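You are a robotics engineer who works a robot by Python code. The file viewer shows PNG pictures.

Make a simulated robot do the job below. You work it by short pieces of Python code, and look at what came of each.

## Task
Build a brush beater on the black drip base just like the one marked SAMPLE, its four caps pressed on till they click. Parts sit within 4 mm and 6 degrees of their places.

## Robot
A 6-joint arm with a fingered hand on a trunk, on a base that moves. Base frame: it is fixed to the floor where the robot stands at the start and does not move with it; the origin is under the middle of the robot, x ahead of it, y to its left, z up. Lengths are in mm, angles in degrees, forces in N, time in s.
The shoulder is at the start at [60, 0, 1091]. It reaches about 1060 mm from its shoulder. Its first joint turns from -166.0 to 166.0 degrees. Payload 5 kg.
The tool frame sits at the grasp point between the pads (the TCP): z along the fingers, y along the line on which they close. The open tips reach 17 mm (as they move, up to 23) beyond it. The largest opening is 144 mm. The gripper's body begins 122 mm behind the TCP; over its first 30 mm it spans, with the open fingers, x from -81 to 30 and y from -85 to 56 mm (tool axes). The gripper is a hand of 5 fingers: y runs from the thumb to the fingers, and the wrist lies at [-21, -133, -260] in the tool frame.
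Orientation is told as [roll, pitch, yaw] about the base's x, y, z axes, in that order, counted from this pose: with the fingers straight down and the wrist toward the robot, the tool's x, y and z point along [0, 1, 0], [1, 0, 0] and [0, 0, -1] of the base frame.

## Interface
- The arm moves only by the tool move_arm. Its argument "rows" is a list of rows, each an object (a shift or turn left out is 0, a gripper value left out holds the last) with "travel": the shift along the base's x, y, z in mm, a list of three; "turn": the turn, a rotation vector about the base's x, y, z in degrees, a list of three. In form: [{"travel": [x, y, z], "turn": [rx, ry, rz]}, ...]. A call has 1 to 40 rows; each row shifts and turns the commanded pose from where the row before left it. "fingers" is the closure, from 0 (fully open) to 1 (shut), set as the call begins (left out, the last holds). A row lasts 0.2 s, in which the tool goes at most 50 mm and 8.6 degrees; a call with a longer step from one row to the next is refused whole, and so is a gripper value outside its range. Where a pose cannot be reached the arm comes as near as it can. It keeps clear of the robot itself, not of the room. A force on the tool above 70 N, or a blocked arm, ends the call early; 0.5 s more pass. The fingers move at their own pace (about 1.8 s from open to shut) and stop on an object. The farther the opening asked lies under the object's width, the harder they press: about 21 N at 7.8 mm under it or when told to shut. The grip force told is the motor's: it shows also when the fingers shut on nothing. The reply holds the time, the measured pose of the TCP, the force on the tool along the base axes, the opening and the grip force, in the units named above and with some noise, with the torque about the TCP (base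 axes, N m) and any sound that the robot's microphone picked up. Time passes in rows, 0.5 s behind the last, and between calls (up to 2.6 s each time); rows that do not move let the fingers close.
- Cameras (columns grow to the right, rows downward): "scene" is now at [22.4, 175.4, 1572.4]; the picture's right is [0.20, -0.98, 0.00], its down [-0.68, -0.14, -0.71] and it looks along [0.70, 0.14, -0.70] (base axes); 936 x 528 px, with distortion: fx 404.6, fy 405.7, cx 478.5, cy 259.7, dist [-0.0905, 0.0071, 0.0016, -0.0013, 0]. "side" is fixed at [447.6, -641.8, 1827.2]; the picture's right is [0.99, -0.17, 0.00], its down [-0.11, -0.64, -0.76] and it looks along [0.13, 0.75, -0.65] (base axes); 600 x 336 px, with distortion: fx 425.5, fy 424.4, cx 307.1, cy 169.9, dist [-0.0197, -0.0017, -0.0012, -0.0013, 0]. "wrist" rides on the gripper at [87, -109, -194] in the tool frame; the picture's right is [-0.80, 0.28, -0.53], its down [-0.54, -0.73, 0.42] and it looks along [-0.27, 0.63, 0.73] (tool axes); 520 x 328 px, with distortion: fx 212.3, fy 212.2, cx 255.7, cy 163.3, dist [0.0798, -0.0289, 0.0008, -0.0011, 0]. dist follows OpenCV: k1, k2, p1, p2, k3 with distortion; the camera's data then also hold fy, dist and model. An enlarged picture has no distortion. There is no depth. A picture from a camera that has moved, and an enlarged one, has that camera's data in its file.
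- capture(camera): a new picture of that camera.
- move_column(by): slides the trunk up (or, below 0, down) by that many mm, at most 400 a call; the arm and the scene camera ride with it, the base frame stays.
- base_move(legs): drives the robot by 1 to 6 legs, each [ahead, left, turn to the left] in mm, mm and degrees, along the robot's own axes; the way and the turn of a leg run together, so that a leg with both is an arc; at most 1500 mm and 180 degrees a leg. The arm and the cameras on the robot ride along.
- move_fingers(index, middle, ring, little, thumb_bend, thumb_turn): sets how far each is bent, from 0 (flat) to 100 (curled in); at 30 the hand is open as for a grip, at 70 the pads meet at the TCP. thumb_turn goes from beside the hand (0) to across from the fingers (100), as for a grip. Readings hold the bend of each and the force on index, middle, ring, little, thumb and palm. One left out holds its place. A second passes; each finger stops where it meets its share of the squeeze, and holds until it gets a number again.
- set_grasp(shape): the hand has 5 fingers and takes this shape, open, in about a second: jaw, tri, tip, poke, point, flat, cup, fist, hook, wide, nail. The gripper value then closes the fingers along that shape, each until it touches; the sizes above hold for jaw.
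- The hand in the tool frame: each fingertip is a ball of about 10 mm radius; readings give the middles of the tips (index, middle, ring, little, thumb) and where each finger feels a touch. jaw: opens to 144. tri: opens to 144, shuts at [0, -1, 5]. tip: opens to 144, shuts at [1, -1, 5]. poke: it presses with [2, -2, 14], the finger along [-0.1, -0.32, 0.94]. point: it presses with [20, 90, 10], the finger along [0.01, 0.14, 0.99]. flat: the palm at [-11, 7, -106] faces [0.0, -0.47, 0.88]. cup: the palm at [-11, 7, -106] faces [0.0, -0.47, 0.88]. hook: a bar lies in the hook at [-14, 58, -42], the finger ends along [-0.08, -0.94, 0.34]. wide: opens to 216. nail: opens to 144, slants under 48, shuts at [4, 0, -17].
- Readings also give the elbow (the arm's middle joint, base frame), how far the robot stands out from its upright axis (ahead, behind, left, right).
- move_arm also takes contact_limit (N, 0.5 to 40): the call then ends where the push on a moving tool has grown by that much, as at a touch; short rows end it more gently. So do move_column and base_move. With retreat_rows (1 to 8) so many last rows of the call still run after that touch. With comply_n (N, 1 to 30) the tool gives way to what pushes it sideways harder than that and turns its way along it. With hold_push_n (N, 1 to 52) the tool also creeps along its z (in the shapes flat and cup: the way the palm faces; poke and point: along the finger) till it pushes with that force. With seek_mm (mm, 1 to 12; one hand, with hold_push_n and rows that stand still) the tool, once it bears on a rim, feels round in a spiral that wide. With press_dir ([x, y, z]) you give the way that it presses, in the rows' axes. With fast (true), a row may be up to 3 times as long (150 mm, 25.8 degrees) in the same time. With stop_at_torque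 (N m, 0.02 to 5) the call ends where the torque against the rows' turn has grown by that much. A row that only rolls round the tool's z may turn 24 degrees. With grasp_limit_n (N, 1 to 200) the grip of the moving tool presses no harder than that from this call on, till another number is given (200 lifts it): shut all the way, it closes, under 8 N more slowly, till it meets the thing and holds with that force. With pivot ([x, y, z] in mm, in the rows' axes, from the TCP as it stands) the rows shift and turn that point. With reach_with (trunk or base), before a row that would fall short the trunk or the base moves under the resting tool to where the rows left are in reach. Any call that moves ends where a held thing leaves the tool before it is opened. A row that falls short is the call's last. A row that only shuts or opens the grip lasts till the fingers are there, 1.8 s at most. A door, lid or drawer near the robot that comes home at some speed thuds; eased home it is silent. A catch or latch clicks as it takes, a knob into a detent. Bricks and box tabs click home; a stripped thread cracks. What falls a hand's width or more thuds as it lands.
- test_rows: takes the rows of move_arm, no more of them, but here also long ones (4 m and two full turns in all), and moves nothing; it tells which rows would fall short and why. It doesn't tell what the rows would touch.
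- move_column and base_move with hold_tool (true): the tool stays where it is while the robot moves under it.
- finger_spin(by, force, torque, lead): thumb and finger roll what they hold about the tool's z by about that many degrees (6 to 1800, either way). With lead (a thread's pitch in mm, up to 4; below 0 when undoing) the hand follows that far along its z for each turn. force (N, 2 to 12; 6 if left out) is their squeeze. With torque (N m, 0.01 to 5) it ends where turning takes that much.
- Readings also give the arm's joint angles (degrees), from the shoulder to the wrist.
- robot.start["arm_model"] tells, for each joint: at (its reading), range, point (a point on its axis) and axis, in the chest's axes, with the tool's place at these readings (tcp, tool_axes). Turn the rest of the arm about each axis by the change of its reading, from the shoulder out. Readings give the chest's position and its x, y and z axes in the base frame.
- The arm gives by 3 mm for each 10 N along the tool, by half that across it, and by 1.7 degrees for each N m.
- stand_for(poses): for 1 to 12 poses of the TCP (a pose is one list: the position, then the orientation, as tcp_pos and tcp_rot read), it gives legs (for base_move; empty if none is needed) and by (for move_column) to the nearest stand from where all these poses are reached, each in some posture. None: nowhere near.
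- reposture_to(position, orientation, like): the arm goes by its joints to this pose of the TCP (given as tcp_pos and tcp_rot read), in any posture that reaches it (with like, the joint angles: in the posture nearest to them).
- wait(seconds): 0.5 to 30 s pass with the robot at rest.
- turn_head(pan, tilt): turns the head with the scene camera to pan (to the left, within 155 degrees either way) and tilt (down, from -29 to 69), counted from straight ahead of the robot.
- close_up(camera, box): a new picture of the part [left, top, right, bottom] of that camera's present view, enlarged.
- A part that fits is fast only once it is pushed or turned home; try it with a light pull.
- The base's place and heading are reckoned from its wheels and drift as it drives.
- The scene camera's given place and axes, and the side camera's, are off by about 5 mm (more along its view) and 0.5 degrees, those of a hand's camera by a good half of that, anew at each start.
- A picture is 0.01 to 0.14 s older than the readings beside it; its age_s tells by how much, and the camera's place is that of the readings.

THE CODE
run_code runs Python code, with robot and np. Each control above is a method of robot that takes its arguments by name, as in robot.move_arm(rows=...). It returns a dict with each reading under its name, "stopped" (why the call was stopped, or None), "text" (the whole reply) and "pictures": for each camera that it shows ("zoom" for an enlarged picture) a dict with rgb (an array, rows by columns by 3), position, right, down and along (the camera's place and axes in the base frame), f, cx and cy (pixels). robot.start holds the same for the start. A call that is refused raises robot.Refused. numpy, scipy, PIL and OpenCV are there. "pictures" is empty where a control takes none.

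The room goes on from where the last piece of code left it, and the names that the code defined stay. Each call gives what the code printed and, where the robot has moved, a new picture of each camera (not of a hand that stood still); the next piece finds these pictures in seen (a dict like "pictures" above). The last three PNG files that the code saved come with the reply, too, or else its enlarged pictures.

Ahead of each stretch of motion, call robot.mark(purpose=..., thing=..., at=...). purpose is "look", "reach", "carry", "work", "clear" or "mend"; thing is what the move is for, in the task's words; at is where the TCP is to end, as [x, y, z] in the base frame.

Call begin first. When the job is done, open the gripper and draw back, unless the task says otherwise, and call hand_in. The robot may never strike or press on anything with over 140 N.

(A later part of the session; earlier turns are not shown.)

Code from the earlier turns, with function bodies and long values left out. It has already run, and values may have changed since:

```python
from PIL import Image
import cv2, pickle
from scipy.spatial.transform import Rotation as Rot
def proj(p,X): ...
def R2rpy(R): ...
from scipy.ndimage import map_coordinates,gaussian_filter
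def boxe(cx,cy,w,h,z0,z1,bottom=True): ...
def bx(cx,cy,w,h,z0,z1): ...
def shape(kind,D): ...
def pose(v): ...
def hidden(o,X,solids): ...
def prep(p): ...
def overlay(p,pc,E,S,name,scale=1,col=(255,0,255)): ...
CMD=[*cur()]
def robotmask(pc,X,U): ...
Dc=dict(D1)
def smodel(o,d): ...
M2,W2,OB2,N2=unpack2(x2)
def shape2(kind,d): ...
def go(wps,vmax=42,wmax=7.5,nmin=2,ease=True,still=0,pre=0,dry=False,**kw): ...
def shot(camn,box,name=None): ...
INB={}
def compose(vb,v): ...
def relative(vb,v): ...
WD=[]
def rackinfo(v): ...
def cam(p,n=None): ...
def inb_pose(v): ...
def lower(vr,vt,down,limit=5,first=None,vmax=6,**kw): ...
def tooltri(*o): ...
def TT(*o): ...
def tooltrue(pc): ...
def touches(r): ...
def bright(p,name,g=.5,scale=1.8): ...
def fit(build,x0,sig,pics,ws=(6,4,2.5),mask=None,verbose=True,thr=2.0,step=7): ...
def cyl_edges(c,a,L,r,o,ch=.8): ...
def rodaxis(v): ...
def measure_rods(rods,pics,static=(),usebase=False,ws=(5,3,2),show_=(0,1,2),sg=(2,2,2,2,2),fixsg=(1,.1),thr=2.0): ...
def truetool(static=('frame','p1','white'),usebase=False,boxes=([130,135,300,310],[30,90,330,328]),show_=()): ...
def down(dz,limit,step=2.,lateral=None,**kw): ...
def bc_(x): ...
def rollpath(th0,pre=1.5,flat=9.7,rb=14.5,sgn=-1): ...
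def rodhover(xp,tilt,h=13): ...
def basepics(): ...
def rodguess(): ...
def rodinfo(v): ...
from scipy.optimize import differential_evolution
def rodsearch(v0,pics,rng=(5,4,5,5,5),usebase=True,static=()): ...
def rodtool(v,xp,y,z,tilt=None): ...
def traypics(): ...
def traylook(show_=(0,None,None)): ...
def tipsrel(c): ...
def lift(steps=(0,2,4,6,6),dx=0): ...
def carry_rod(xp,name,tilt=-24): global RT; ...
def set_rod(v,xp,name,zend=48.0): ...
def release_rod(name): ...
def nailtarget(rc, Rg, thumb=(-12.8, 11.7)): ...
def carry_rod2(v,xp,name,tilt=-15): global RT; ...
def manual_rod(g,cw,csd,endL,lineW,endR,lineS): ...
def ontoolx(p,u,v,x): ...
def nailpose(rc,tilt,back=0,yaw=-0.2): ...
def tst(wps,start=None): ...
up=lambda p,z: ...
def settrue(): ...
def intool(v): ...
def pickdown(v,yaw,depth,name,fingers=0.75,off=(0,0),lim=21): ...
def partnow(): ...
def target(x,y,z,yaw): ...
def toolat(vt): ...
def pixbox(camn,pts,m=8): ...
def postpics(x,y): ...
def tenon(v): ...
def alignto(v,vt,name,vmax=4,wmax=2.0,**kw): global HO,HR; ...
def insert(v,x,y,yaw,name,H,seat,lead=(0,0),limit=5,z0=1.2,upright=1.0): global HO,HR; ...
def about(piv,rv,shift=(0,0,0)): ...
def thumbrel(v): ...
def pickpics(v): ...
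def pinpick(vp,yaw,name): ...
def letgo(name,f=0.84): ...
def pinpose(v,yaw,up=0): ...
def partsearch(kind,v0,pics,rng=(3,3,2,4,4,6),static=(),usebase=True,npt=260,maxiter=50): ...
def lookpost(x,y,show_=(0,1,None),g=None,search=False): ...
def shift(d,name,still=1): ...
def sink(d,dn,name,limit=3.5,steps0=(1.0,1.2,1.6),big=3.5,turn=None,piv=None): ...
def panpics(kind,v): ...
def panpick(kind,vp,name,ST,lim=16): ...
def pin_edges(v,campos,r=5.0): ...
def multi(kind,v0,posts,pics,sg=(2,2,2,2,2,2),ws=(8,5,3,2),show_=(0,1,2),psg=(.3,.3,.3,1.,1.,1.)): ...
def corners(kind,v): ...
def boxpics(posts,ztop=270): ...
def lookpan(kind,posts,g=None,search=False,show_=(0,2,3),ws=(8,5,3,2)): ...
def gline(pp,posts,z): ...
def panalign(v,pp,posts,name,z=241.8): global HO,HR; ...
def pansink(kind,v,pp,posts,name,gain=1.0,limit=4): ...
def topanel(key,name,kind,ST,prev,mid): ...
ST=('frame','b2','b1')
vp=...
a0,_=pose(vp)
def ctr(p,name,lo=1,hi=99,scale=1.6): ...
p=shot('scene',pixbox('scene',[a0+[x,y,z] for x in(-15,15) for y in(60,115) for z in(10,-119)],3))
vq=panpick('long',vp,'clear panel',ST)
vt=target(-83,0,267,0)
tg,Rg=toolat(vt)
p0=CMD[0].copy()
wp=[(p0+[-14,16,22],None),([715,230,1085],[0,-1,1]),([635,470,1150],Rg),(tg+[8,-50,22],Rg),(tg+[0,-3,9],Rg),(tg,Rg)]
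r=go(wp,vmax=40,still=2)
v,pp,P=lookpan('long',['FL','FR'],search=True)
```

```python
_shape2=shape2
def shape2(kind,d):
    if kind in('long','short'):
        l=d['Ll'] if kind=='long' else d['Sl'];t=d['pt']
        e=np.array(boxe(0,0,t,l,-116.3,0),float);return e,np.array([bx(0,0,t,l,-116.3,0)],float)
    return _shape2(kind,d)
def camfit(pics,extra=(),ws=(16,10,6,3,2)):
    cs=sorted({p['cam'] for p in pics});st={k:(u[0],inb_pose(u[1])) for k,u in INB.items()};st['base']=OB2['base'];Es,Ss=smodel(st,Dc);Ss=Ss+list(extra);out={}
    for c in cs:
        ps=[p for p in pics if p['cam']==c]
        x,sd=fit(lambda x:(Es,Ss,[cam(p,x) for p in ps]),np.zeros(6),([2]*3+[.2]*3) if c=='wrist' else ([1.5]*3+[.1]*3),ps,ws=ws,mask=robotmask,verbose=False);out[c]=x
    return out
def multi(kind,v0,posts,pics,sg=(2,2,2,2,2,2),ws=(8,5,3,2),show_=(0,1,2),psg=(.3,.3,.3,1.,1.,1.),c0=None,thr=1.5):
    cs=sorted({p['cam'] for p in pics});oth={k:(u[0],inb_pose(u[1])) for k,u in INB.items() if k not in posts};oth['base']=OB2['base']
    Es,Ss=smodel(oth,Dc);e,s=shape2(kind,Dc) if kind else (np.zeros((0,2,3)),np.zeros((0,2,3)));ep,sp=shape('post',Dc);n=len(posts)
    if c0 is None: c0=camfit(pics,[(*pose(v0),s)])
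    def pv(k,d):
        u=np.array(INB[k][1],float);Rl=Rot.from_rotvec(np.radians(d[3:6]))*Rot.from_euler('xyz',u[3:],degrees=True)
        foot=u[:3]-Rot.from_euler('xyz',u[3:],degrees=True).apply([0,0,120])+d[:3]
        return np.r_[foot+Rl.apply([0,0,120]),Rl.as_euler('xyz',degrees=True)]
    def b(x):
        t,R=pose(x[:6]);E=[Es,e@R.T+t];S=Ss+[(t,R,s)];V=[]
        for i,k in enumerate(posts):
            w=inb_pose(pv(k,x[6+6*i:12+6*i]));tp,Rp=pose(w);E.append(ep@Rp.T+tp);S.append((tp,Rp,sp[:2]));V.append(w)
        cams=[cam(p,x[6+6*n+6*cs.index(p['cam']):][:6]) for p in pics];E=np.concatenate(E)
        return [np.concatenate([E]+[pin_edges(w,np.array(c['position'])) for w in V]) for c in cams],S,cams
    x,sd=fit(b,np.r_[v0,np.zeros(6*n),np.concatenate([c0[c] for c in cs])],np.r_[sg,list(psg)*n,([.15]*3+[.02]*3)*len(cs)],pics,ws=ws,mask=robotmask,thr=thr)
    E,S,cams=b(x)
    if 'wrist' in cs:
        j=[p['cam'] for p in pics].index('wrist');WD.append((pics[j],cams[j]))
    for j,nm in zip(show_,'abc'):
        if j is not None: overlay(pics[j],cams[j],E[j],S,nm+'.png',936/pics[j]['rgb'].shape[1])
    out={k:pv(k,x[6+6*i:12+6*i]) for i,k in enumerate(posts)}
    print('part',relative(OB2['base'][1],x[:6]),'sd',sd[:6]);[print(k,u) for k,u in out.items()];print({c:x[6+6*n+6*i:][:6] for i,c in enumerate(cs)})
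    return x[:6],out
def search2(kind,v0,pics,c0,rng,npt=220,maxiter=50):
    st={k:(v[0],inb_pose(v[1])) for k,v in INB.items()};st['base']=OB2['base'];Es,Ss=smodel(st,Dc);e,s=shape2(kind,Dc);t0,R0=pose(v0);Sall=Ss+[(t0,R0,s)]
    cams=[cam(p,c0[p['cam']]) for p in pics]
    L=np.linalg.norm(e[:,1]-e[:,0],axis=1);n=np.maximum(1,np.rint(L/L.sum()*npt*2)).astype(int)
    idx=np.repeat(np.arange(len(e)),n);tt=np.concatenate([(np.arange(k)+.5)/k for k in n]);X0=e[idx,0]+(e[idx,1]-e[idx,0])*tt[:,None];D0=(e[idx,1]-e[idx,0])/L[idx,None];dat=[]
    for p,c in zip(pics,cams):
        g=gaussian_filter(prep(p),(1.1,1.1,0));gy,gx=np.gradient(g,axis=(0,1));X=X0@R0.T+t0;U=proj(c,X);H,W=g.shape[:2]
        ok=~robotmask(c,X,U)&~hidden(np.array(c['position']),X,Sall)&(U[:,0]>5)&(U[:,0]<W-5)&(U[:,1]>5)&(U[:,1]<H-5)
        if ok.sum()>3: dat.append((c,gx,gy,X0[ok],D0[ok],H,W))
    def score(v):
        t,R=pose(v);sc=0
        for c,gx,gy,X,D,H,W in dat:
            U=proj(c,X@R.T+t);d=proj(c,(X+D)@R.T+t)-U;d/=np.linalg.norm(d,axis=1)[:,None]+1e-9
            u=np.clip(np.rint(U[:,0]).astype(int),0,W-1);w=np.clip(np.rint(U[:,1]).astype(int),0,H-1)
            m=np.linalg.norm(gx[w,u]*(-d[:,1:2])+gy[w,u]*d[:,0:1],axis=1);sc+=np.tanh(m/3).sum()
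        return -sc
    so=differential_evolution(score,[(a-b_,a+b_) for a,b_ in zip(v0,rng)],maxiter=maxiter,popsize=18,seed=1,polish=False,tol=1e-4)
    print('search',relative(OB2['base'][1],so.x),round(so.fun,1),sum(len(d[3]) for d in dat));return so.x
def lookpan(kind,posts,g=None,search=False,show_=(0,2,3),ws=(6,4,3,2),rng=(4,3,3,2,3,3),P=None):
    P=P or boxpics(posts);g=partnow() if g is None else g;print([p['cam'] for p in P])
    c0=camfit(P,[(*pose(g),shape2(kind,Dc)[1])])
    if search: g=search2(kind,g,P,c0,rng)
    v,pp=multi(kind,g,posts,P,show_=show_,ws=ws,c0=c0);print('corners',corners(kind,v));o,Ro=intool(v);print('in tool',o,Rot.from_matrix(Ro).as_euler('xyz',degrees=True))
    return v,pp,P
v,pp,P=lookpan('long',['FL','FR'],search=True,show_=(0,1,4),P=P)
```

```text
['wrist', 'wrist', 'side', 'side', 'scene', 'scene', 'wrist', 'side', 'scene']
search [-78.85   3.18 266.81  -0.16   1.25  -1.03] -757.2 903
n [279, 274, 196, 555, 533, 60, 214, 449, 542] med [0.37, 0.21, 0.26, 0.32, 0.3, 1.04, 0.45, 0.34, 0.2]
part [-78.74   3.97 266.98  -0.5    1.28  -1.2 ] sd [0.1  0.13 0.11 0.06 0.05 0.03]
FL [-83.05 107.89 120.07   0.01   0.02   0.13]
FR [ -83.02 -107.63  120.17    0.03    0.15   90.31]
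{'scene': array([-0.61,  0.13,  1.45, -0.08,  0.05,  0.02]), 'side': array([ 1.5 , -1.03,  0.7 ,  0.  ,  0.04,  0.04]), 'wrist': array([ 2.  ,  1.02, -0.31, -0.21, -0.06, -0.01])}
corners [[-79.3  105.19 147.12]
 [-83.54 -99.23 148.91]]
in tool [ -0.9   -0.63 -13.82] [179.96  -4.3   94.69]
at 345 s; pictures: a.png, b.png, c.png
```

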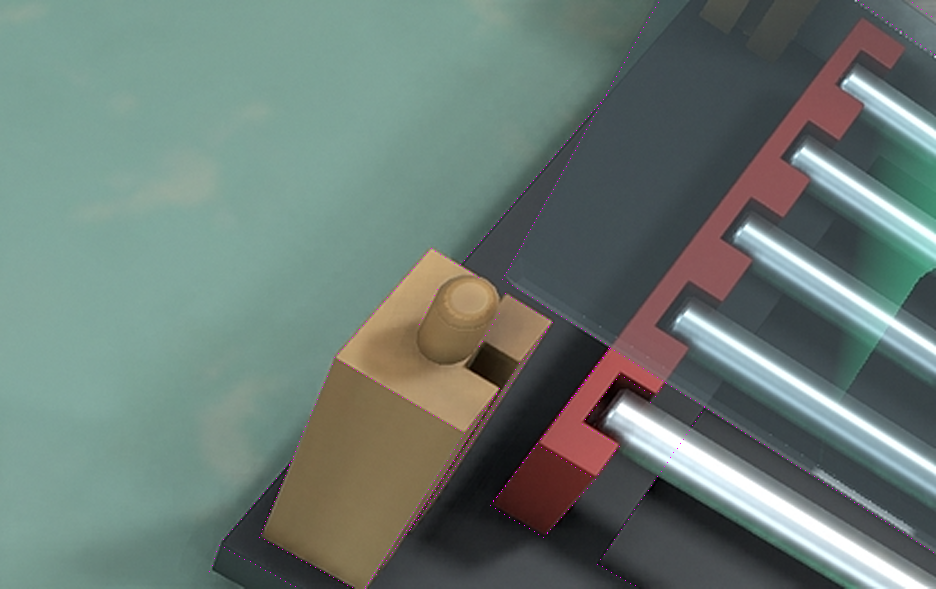

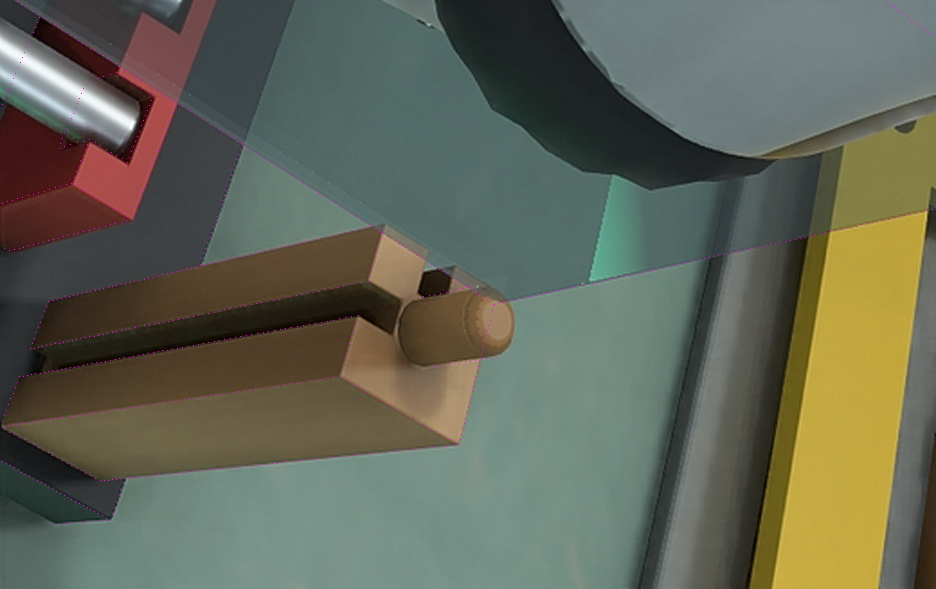

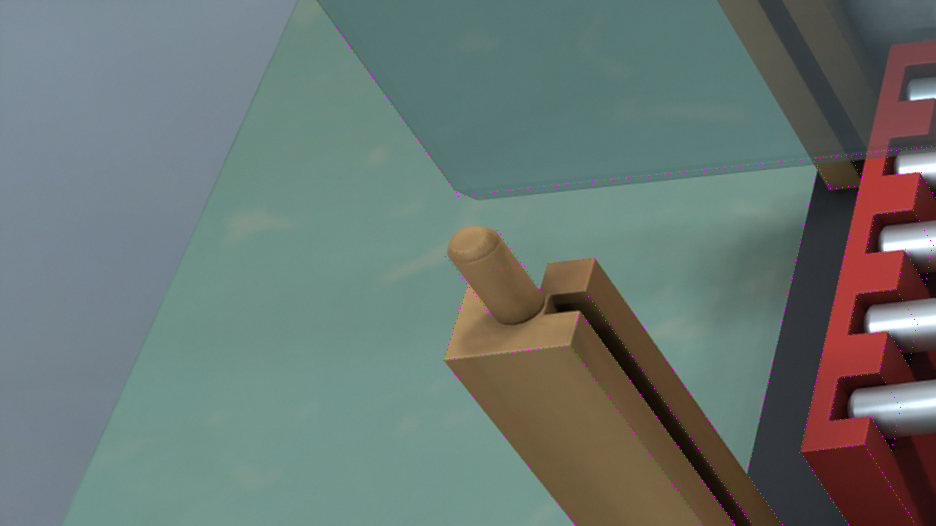

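```python
r=panalign(v,pp,['FL','FR'],'clear panel',z=242)
v,pp,P=lookpan('long',['FL','FR'],search=True,rng=(2,2,2,1,1,1),show_=(0,2,3))
```

```text
t 346.5 stop: None tcp_pos=[570.8, 727.7, 1102.3] tcp_rot=[-0.2, -4.3, 6.3] wrist_force=[0.4, 0.1, -1.7] moment=[-0.02, 0.01, 0.0] grip_width=1.5 gripper_force=16.1 finger forces=[4.9, 7.8, 0.0, 0.0, 12.6, 0.0]
   >> ['touch: [[13.2, 1.0, 3.9], [-11.4, -0.1, 4.5], -, -, [0.4, -4.0, 4.1]]', "joints allow a turn about the tool's z of: [80.0, -140.0]"]
   cmd [ 573.75  731.13 1103.52] [-0.31 -4.29  6.12] err [-2.05 -3.51 -0.96] [0.1  0.   0.22] rows 8
[11.6, 9.6, 5.2] [-0.2, -12.7, 3.0]
['wrist', 'wrist', 'side', 'side', 'scene', 'scene', 'wrist', 'side', 'scene']
search [-83.23  -0.   240.77  -0.51   0.27  -0.09] -794.8 899
n [287, 243, 175, 549, 458, 1, 214, 440, 410] med [0.22, 0.21, 0.27, 0.31, 0.26, 2.32, 0.44, 0.35, 0.19]
part [-83.31  -0.26 240.07  -0.23   0.09  -0.1 ] sd [0.09 0.1  0.12 0.05 0.03 0.03]
FL [-82.98 107.86 120.08  -0.02   0.05   0.12]
FR [ -83.11 -108.04  119.92    0.08   -0.04   90.24]
{'scene': array([-0.5 ,  0.26,  1.76, -0.08,  0.07, -0.  ]), 'side': array([ 1.24, -1.01,  0.99, -0.  ,  0.05,  0.02]), 'wrist': array([ 0.75,  1.95, -0.33, -0.19, -0.02, -0.12])}
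corners [[ -83.32  101.49  120.66]
 [ -83.67 -102.97  121.49]]
in tool [ -0.34  -0.26 -12.61] [179.8   -4.4   94.92]
at 347 s; pictures: scene, wrist, side, a.png, b.png, c.png
```

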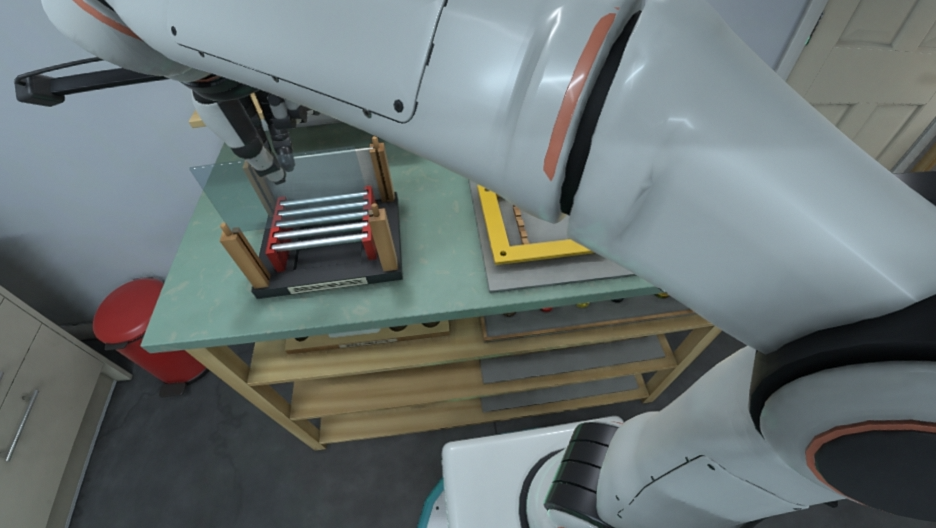

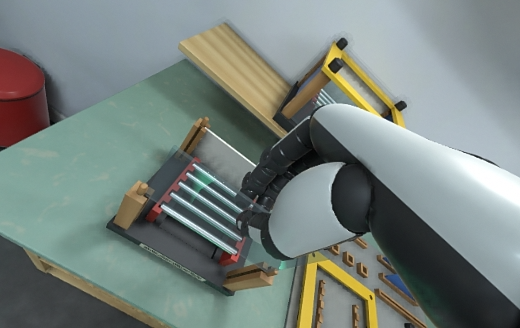

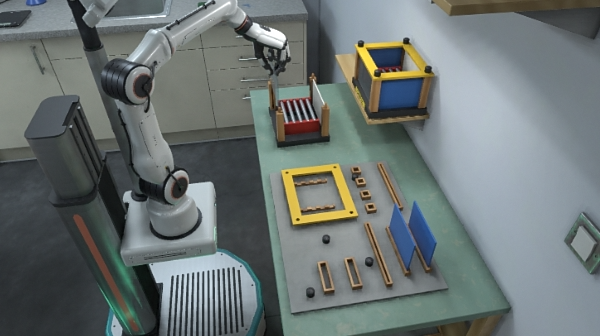

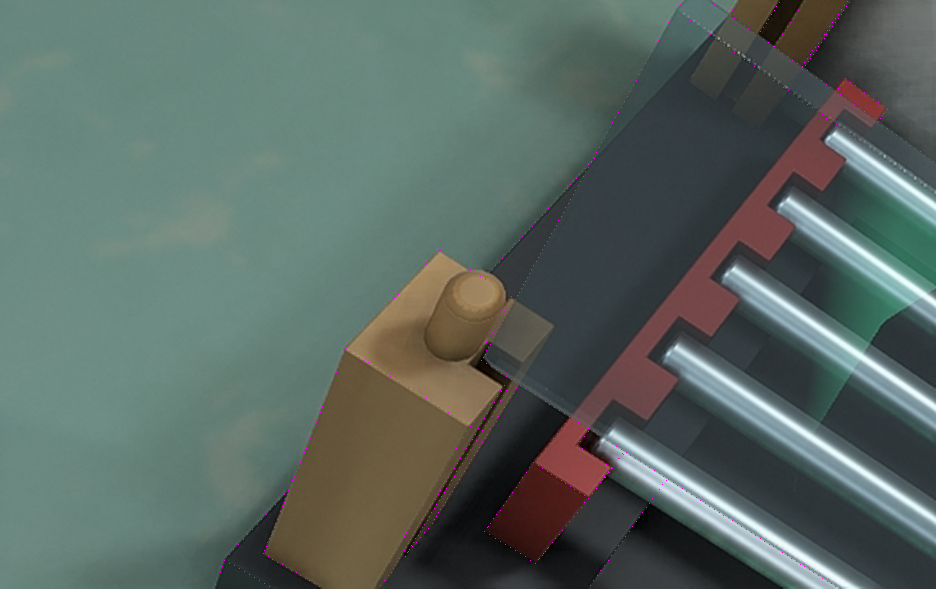

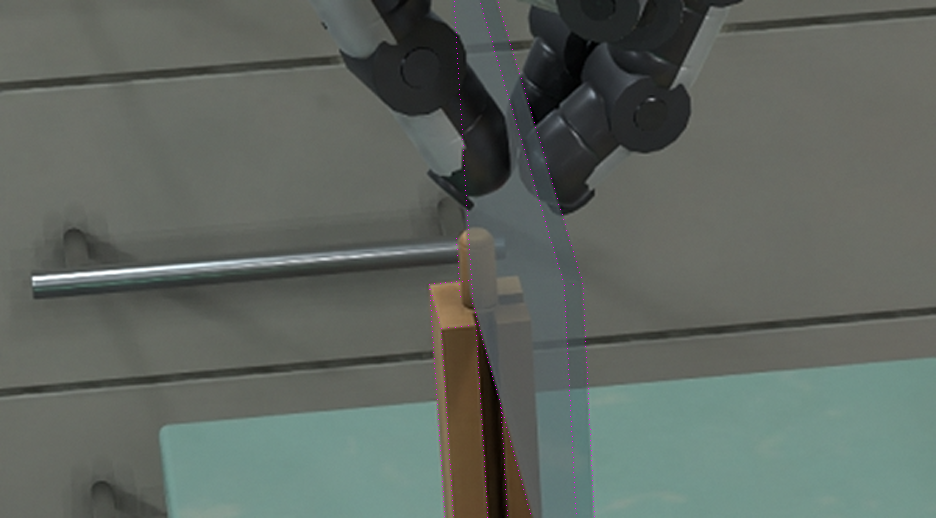

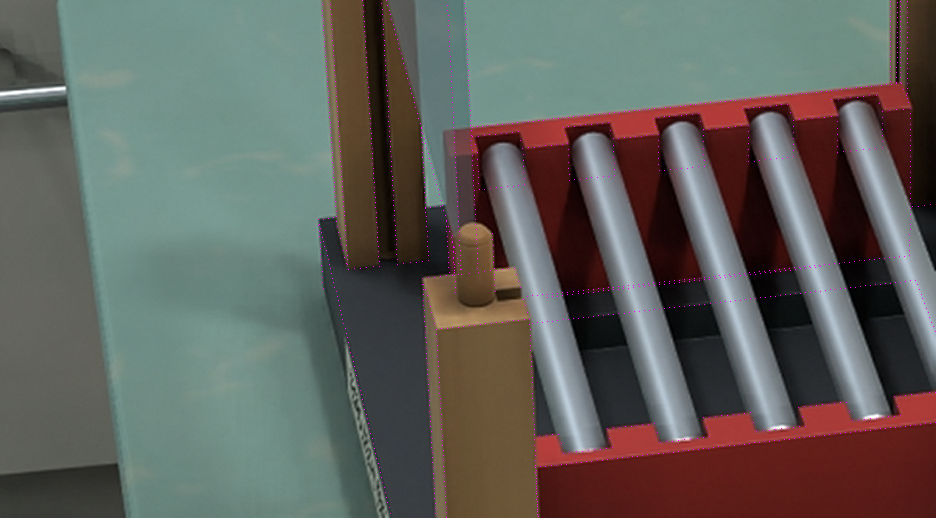

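```python
r=pansink('long',v,pp,['FL','FR'],'clear panel',gain=.9)
v,pp,P=lookpan('long',['FL','FR'],ws=(10,6,4,3,2),show_=(0,7,8))
```

```text
shift [0.41 0.58 0.  ] turn 0.06260733953783415
t 353.0 stop: None tcp_pos=[572.4, 729.0, 981.2] tcp_rot=[-0.2, -4.3, 6.3] wrist_force=[-0.5, -0.6, 0.0] moment=[-0.01, 0.04, 0.02] grip_width=1.5 gripper_force=15.5 finger forces=[4.6, 8.1, 0.1, 0.0, 12.6, 0.1]
   >> ['touch: [[13.0, 2.1, 4.8], [-10.4, -1.0, 4.0], -, -, [-1.2, -3.2, 3.8]]', "joints allow a turn about the tool's z of: [110.0, -150.0]"]
sank 121.62371523352817 of 121.67199659812522 [11.6, 9.6, 5.2] [-0.3, -11.8, 4.0]
['wrist', 'wrist', 'side', 'side', 'scene', 'scene', 'wrist', 'side', 'scene']
n [370, 44, 11, 437, 39, 0, 248, 368, 91] med [0.29, 0.04, 0.36, 0.29, 0.07, None, 0.29, 0.34, 0.17]
part [-83.21  -0.26 119.7   -0.83  -0.31  -0.47] sd [0.16 2.   0.48 0.44 0.09 0.17]
FL [-82.69 107.78 120.12   0.05  -0.     0.27]
FR [ -83.14 -108.26  120.12   -0.01   -0.16   90.14]
{'scene': array([-0.18,  0.54, -0.32, -0.02, -0.02, -0.02]), 'side': array([ 2.74, -0.2 ,  0.18,  0.01,  0.1 ,  0.03]), 'wrist': array([ 2.21,  0.75, -1.53, -0.3 , -0.2 , -0.18])}
corners [[ -81.73  100.24   -0.76]
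 [ -83.42 -104.2     2.19]]
in tool [ -0.58  -1.31 -14.69] [179.35  -4.1   95.21]
at 353 s; pictures: scene, wrist, side, a.png, b.png, c.png
```

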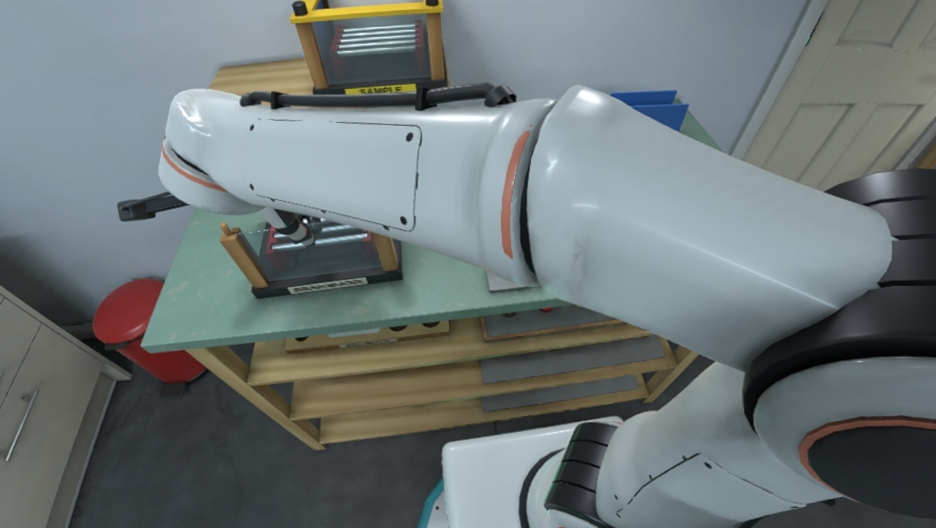

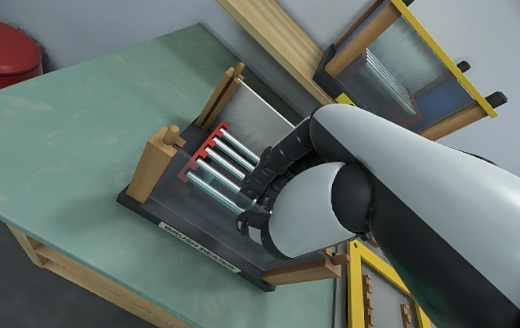

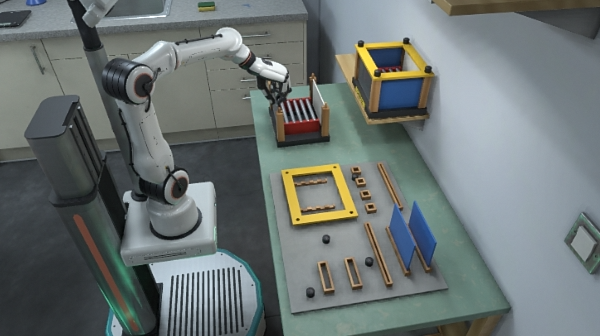

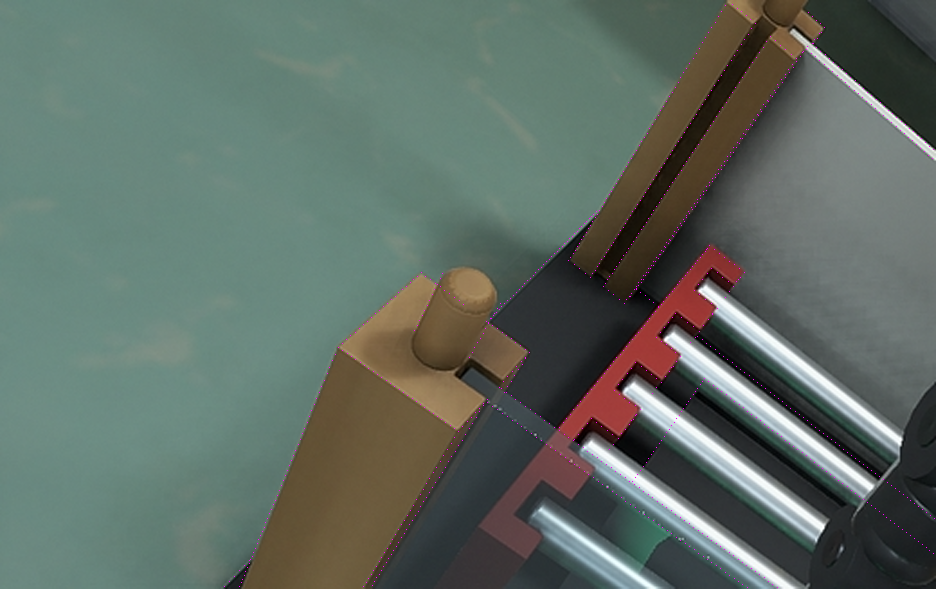

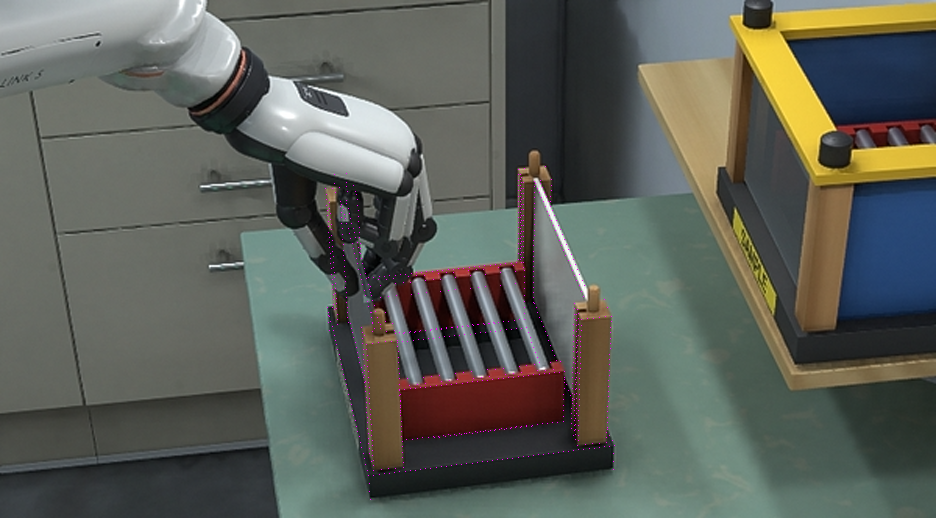

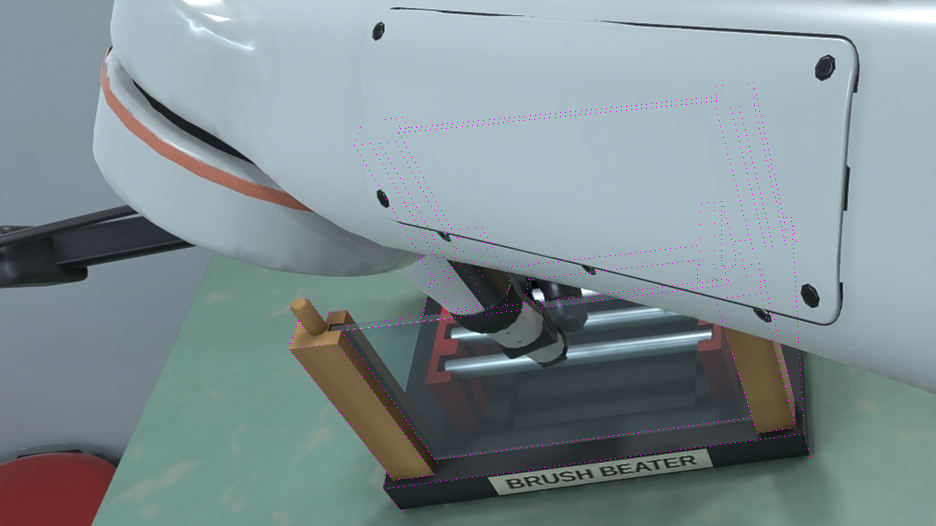

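```python
ST=('frame','b2')
vp=topanel('b1','first blue panel','short',ST,'clear panel',lambda p0,tg:[(p0+[8,-20,70],None),([650,540,1062],[0,-2,3]),([785,230,1045],[0,0,0])])
```

```text
t 354.7 stop: None tcp_pos=[572.3, 728.9, 981.7] tcp_rot=[-0.2, -4.3, 6.3] wrist_force=[-0.1, 0.9, 1.1] moment=[0.01, -0.02, 0.02] grip_width=24.4 gripper_force=0.1 finger forces=[0.1, 0.0, 0.1, 0.0, 0.0, 0.1]
   >> ['mean force: [0.14, 0.21, -0.28]', "joints allow a turn about the tool's z of: [110.0, -150.0]"]
[12.2, 21.3, 6.1] [0.4, -22.7, 3.9]
t 360.0 stop: None tcp_pos=[832.1, 60.4, 1002.3] tcp_rot=[0.3, 0.2, 0.1] wrist_force=[-0.2, -0.5, -0.5] moment=[-0.02, -0.02, 0.0] grip_width=24.5 gripper_force=0.0 finger forces=[0.1, 0.0, 0.0, 0.0, 0.0, 0.1]
   >> ["joints allow a turn about the tool's z of: [100.0, -30.0]"]
   cmd [ 834.47   62.21 1001.25] [ 0.   0.  -0.1] err [-2.89 -0.89  0.14] [0.35 0.18 0.19] rows 21
[12.2, 21.3, 6.1] [33.9, 28.8, 0.0, 62.4, 4.0, 69.5, -59.5]
n [145, 169, 205] med [0.13, 0.33, 0.25]
pose [831.81  63.09 977.01   0.04   0.07  -0.11] sd [0.25 0.21 0.21 0.14 0.18 0.18] base moved [-0. -0. -0.]
{'scene': array([-0.32, -0.1 ,  0.04, -0.02,  0.02,  0.02]), 'side': array([-0.36, -0.64,  0.31,  0.  ,  0.03, -0.02]), 'wrist': array([-1.22, -1.4 ,  0.4 , -0.13, -0.09,  0.05])}
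[ 825.11   62.44 1001.15] [ 828.48   62.4  1001.2 ] [0.28 0.08 0.13]
at 360 s; pictures: scene, wrist, side, a.png, b.png
```

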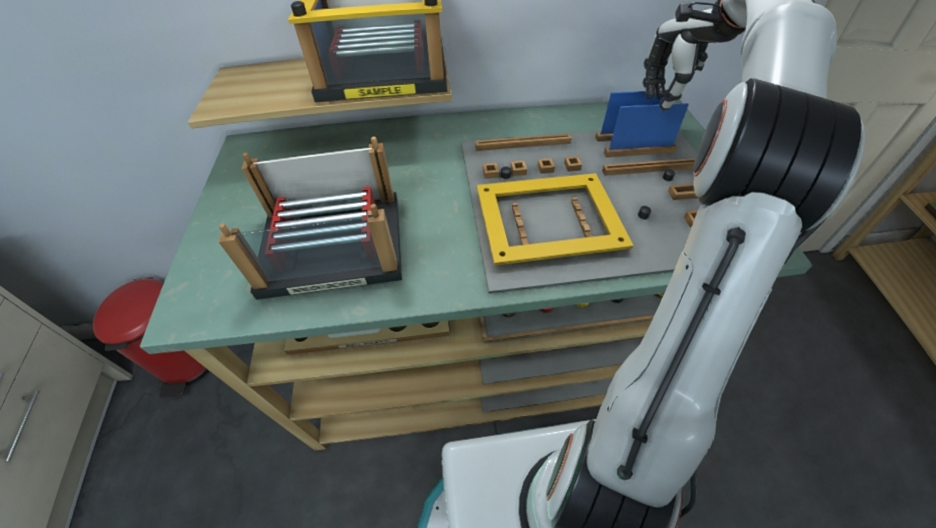

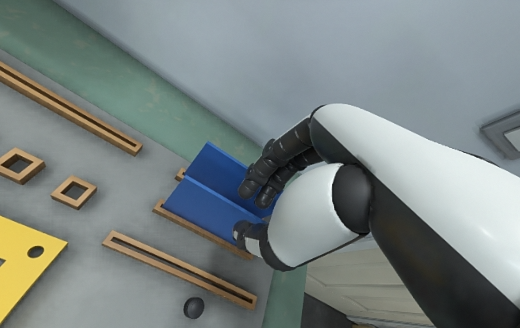

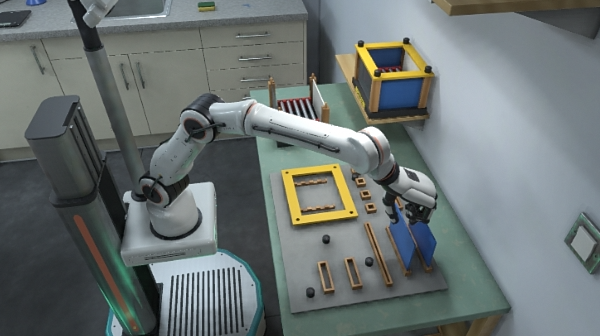

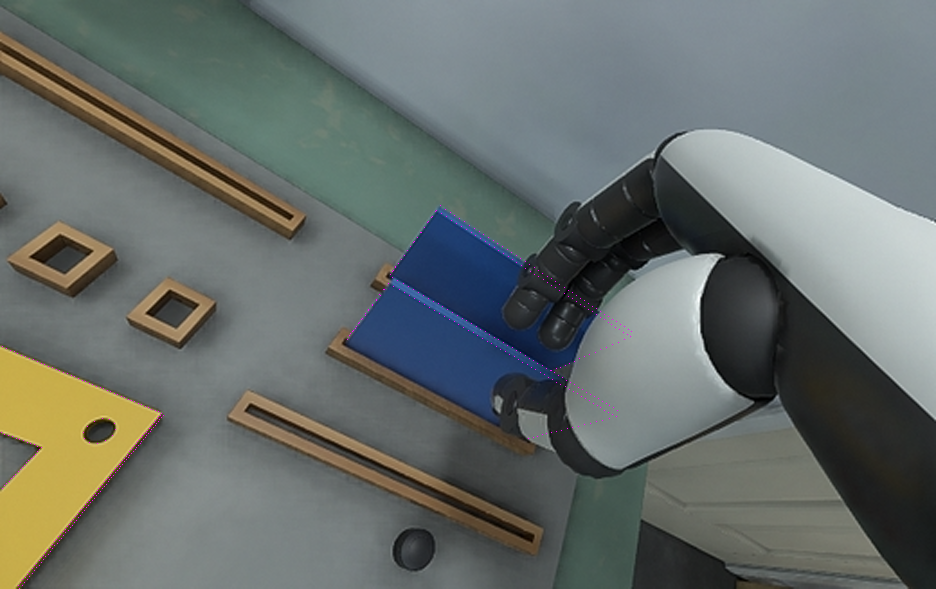

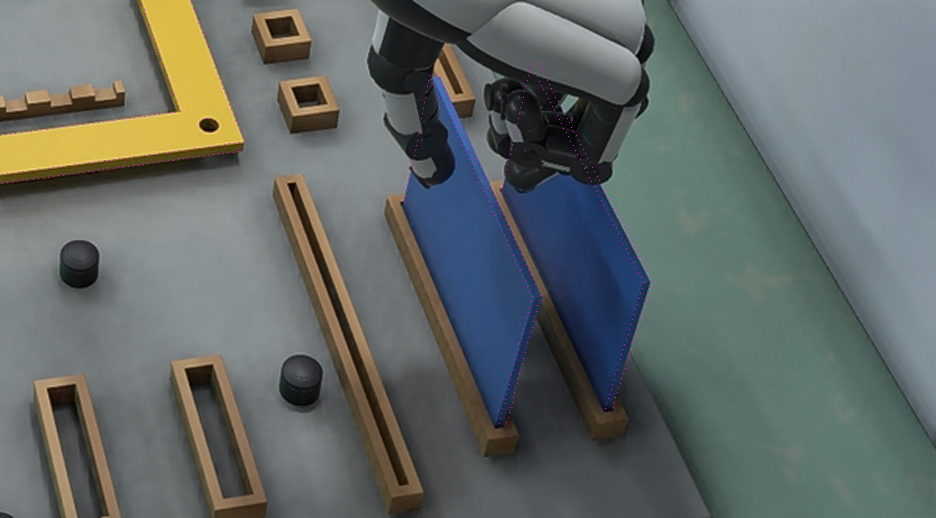

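```python
vp[0]=829.8;vp[2]=976.2
vq=panpick('short',vp,'first blue panel',ST)
```

```text
t 362.2 stop: None tcp_pos=[836.9, 61.8, 962.1] tcp_rot=[0.3, 0.2, 0.1] wrist_force=[0.0, 0.1, 0.2] moment=[0.03, -0.02, 0.02] grip_width=24.5 gripper_force=0.1 finger forces=[0.0, 0.0, 0.0, 0.0, 0.0, 0.1]
   >> ["joints allow a turn about the tool's z of: [110.0, -40.0]"]
   cmd [834.92  62.63 961.29] [ 0.    0.   -0.11] err [ 1.98 -1.17  0.12] [0.32 0.22 0.21] rows 7
[[12.2, 21.3, 6.1], [-12.0, 21.7, 5.6], [-36.4, -9.6, -79.1], [-51.9, -11.3, -88.2], [0.4, -22.7, 3.9]]
t 364.0 stop: None tcp_pos=[837.1, 61.4, 962.3] tcp_rot=[0.3, 0.2, 0.1] wrist_force=[0.2, 0.5, 1.0] moment=[0.01, -0.01, 0.03] grip_width=1.7 gripper_force=16.0 finger forces=[6.7, 6.4, 0.0, 0.1, 12.8, 0.0]
   >> ['mean force: [0.14, 0.23, -0.17]', 'touch: [[11.3, -0.2, 6.2], [-12.7, -0.4, 5.1], -, -, [0.1, -4.0, 3.0]]', "joints allow a turn about the tool's z of: [110.0, -40.0]"]
[[12.3, 7.4, 4.9], [-13.1, 7.6, 5.1], [-35.0, -10.3, -86.6], [-51.0, -9.3, -93.8], [0.1, -13.1, 3.4]]
t 365.5 stop: None tcp_pos=[837.6, 62.2, 988.7] tcp_rot=[0.0, 0.2, -0.4] wrist_force=[0.1, 0.6, -1.1] moment=[0.04, 0.0, 0.0] grip_width=1.0 gripper_force=15.8 finger forces=[6.6, 6.2, 0.0, 0.0, 13.0, 0.0]
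   >> ['touch: [[11.4, -0.1, 5.7], [-12.6, -0.6, 5.1], -, -, [-0.9, -3.7, 3.6]]', "joints allow a turn about the tool's z of: [110.0, -40.0]"]
[[12.2, 7.2, 6.1], [-12.8, 6.8, 4.8], [-35.8, -5.9, -92.4], [-53.0, -8.5, -100.2], [0.1, -13.1, 3.4]]
search [ 826.76   62.62 1001.2    -0.21    1.59   -0.72] -580.2 732
n [148, 178, 196] med [0.23, 0.13, 0.32]
pose [828.16  62.02 997.49  -0.56   1.99  -1.17] sd [0.26 0.19 0.23 0.13 0.11 0.14] base moved [-0. -0. -0.]
{'scene': array([-0.88,  0.18,  1.24,  0.01,  0.01, -0.04]), 'side': array([-0.22,  0.29, -0.15, -0.03, -0.05,  0.06]), 'wrist': array([-2.66, -0.83,  0.81, -0.04, -0.05, -0.01])}
[-0.72 -2.99 -7.36] [179.41  -1.86  91.  ]
at 365 s; pictures: scene, wrist, side, a.png, b.png, c.png
```

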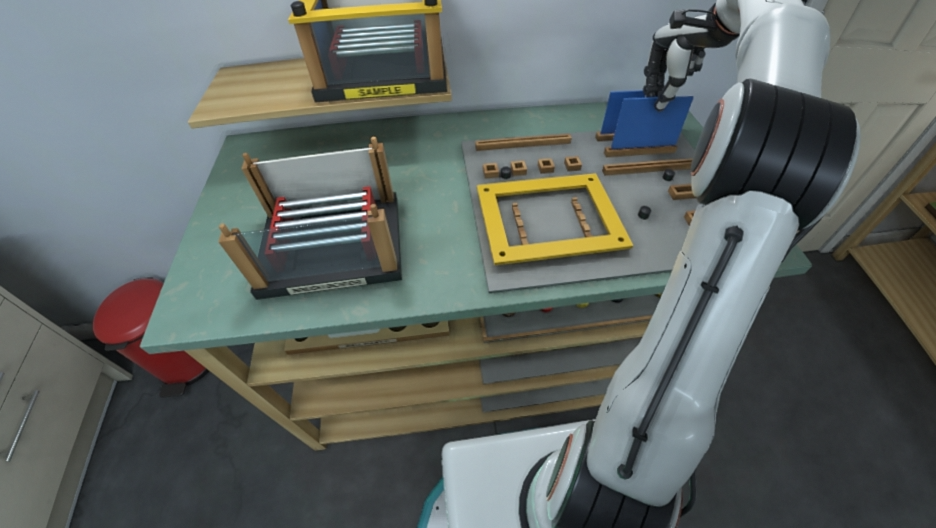

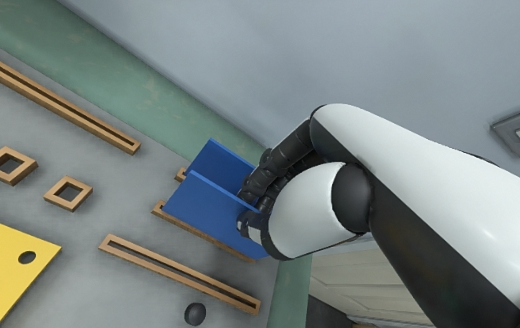

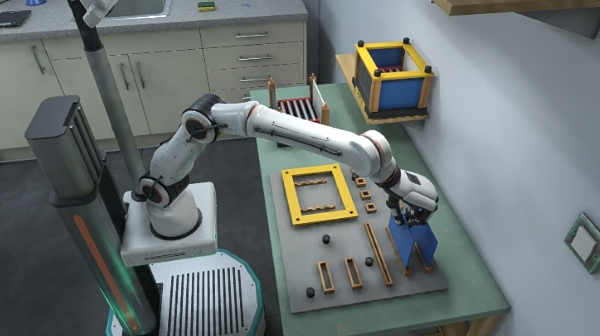

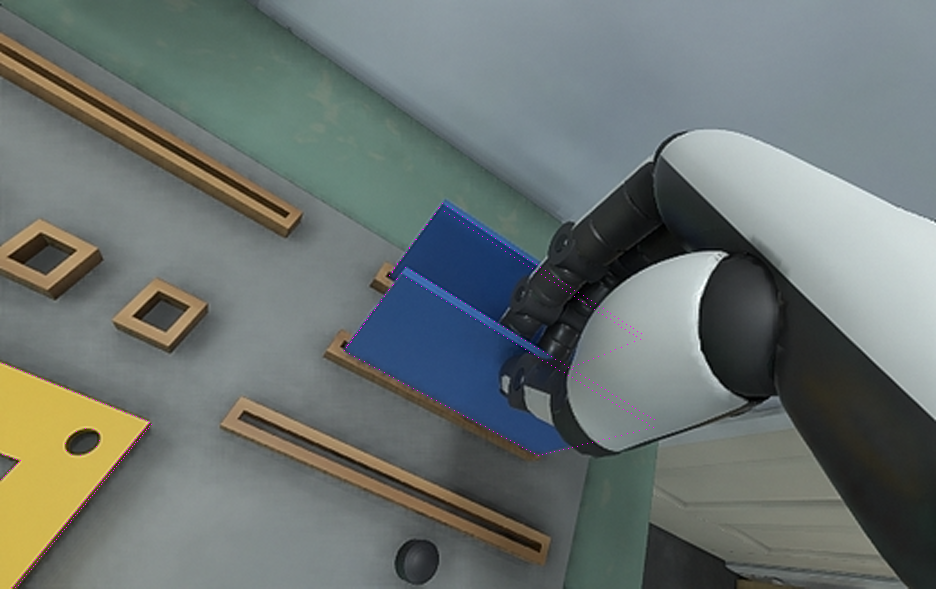

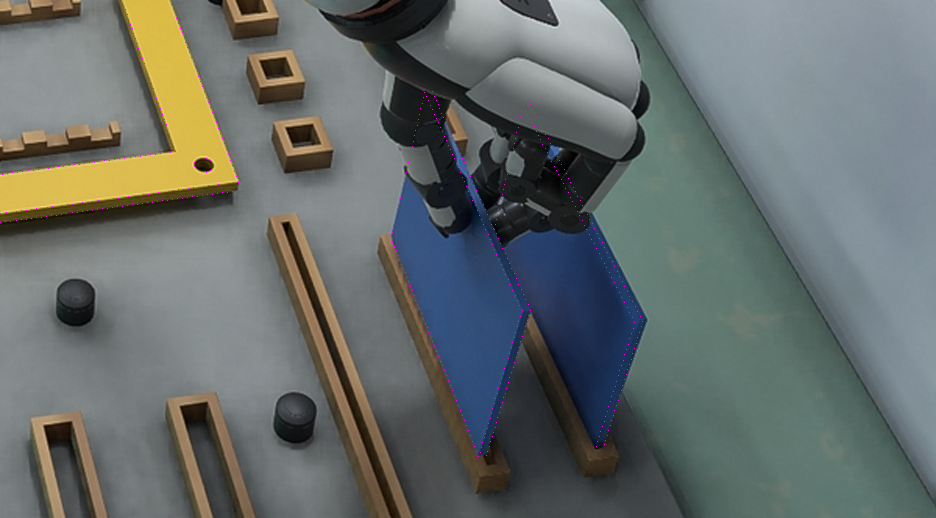

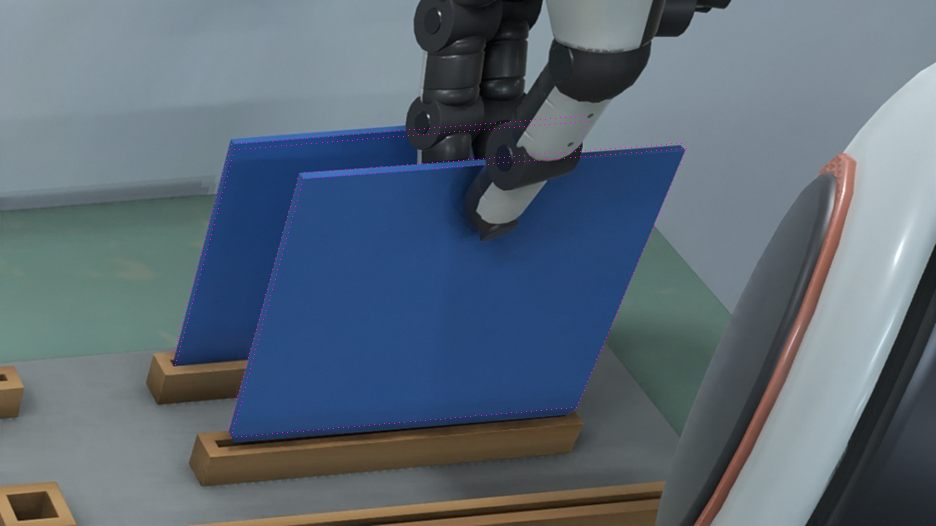

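```python
HO,HR=intool(vq);settrue();del OB2['b1']
vt=target(0,108,269,90);tg,Rg=toolat(vt);p0=CMD[0].copy();print(tg,R2rpy(Rg))
robot.mark(purpose='carry',thing='first blue panel',at=tg.tolist())
wp=[(p0+[-10,10,24],None),([765,230,1095],[0,-.5,24]),([695,480,1160],[0,-1,66]),(tg+[6,-70,24],[0,-1.5,89]),(tg+[0,-3,9],Rg),(tg,Rg)]
r=go(wp,vmax=40,wmax=7,still=2);print(r['fingertips'],r['joint angles'])
v,pp,P=lookpan('short',['FL','BL'],search=True,rng=(4,4,5,2,3,3))
```

```text
[ 651.6   843.22 1137.  ] [ 0.56 -1.87 92.39]
t 371.6 stop: None tcp_pos=[653.5, 842.0, 1137.3] tcp_rot=[0.7, -2.1, 92.3] wrist_force=[-0.4, -0.4, -0.8] moment=[-0.01, -0.04, -0.02] grip_width=0.9 gripper_force=16.0 finger forces=[7.1, 7.0, 0.0, 0.1, 14.1, 0.0]
   >> ['mean force: [0.05, 0.0, -1.16]', 'touch: [[12.0, -0.7, 4.9], [-12.2, 0.0, 4.7], -, -, [-0.2, -4.5, 3.7]]', "joints allow a turn about the tool's z of: [120.0, -10.0]"]
   cmd [ 651.6   843.22 1137.  ] [ 0.56 -1.87 92.39] err [ 1.22 -1.5   0.06] [ 0.21  0.19 -0.06] rows 26
[[11.8, 7.6, 5.4], [-11.1, 7.9, 5.0], [-35.8, -5.9, -92.4], [-53.0, -8.5, -100.2], [0.3, -12.0, 4.3]] [-32.4, 30.3, 0.0, 41.5, 0.3, 105.2, -88.0]
['wrist', 'wrist', 'side', 'side', 'scene', 'scene', 'wrist', 'side', 'scene']
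search [  2.33 107.94 266.64   2.05   1.08  90.49] -1138.2 1171
n [255, 280, 177, 209, 636, 429, 240, 454, 652] med [0.21, 0.38, 0.33, 0.18, 0.16, 0.16, 0.51, 0.35, 0.29]
part [  2.55 108.12 266.36   2.35   1.31  90.76] sd [0.08 0.08 0.1  0.04 0.03 0.02]
FL [-82.92 107.94 119.97   0.01   0.03  -0.07]
BL [ 82.76 107.93 120.05   0.05   0.07 -89.84]
{'scene': array([-1.77,  1.62,  1.  , -0.04,  0.03, -0.2 ]), 'side': array([-0.31, -0.67,  0.27,  0.  ,  0.03, -0.03]), 'wrist': array([ 2.21,  1.31,  0.22,  0.07, -0.05, -0.16])}
corners [[-79.48 104.37 150.65]
 [ 74.89 106.28 144.32]]
in tool [-1.58 -2.38 -4.45] [-178.39   -3.46   90.04]
at 372 s; pictures: scene, wrist, side, a.png, b.png, c.png
```

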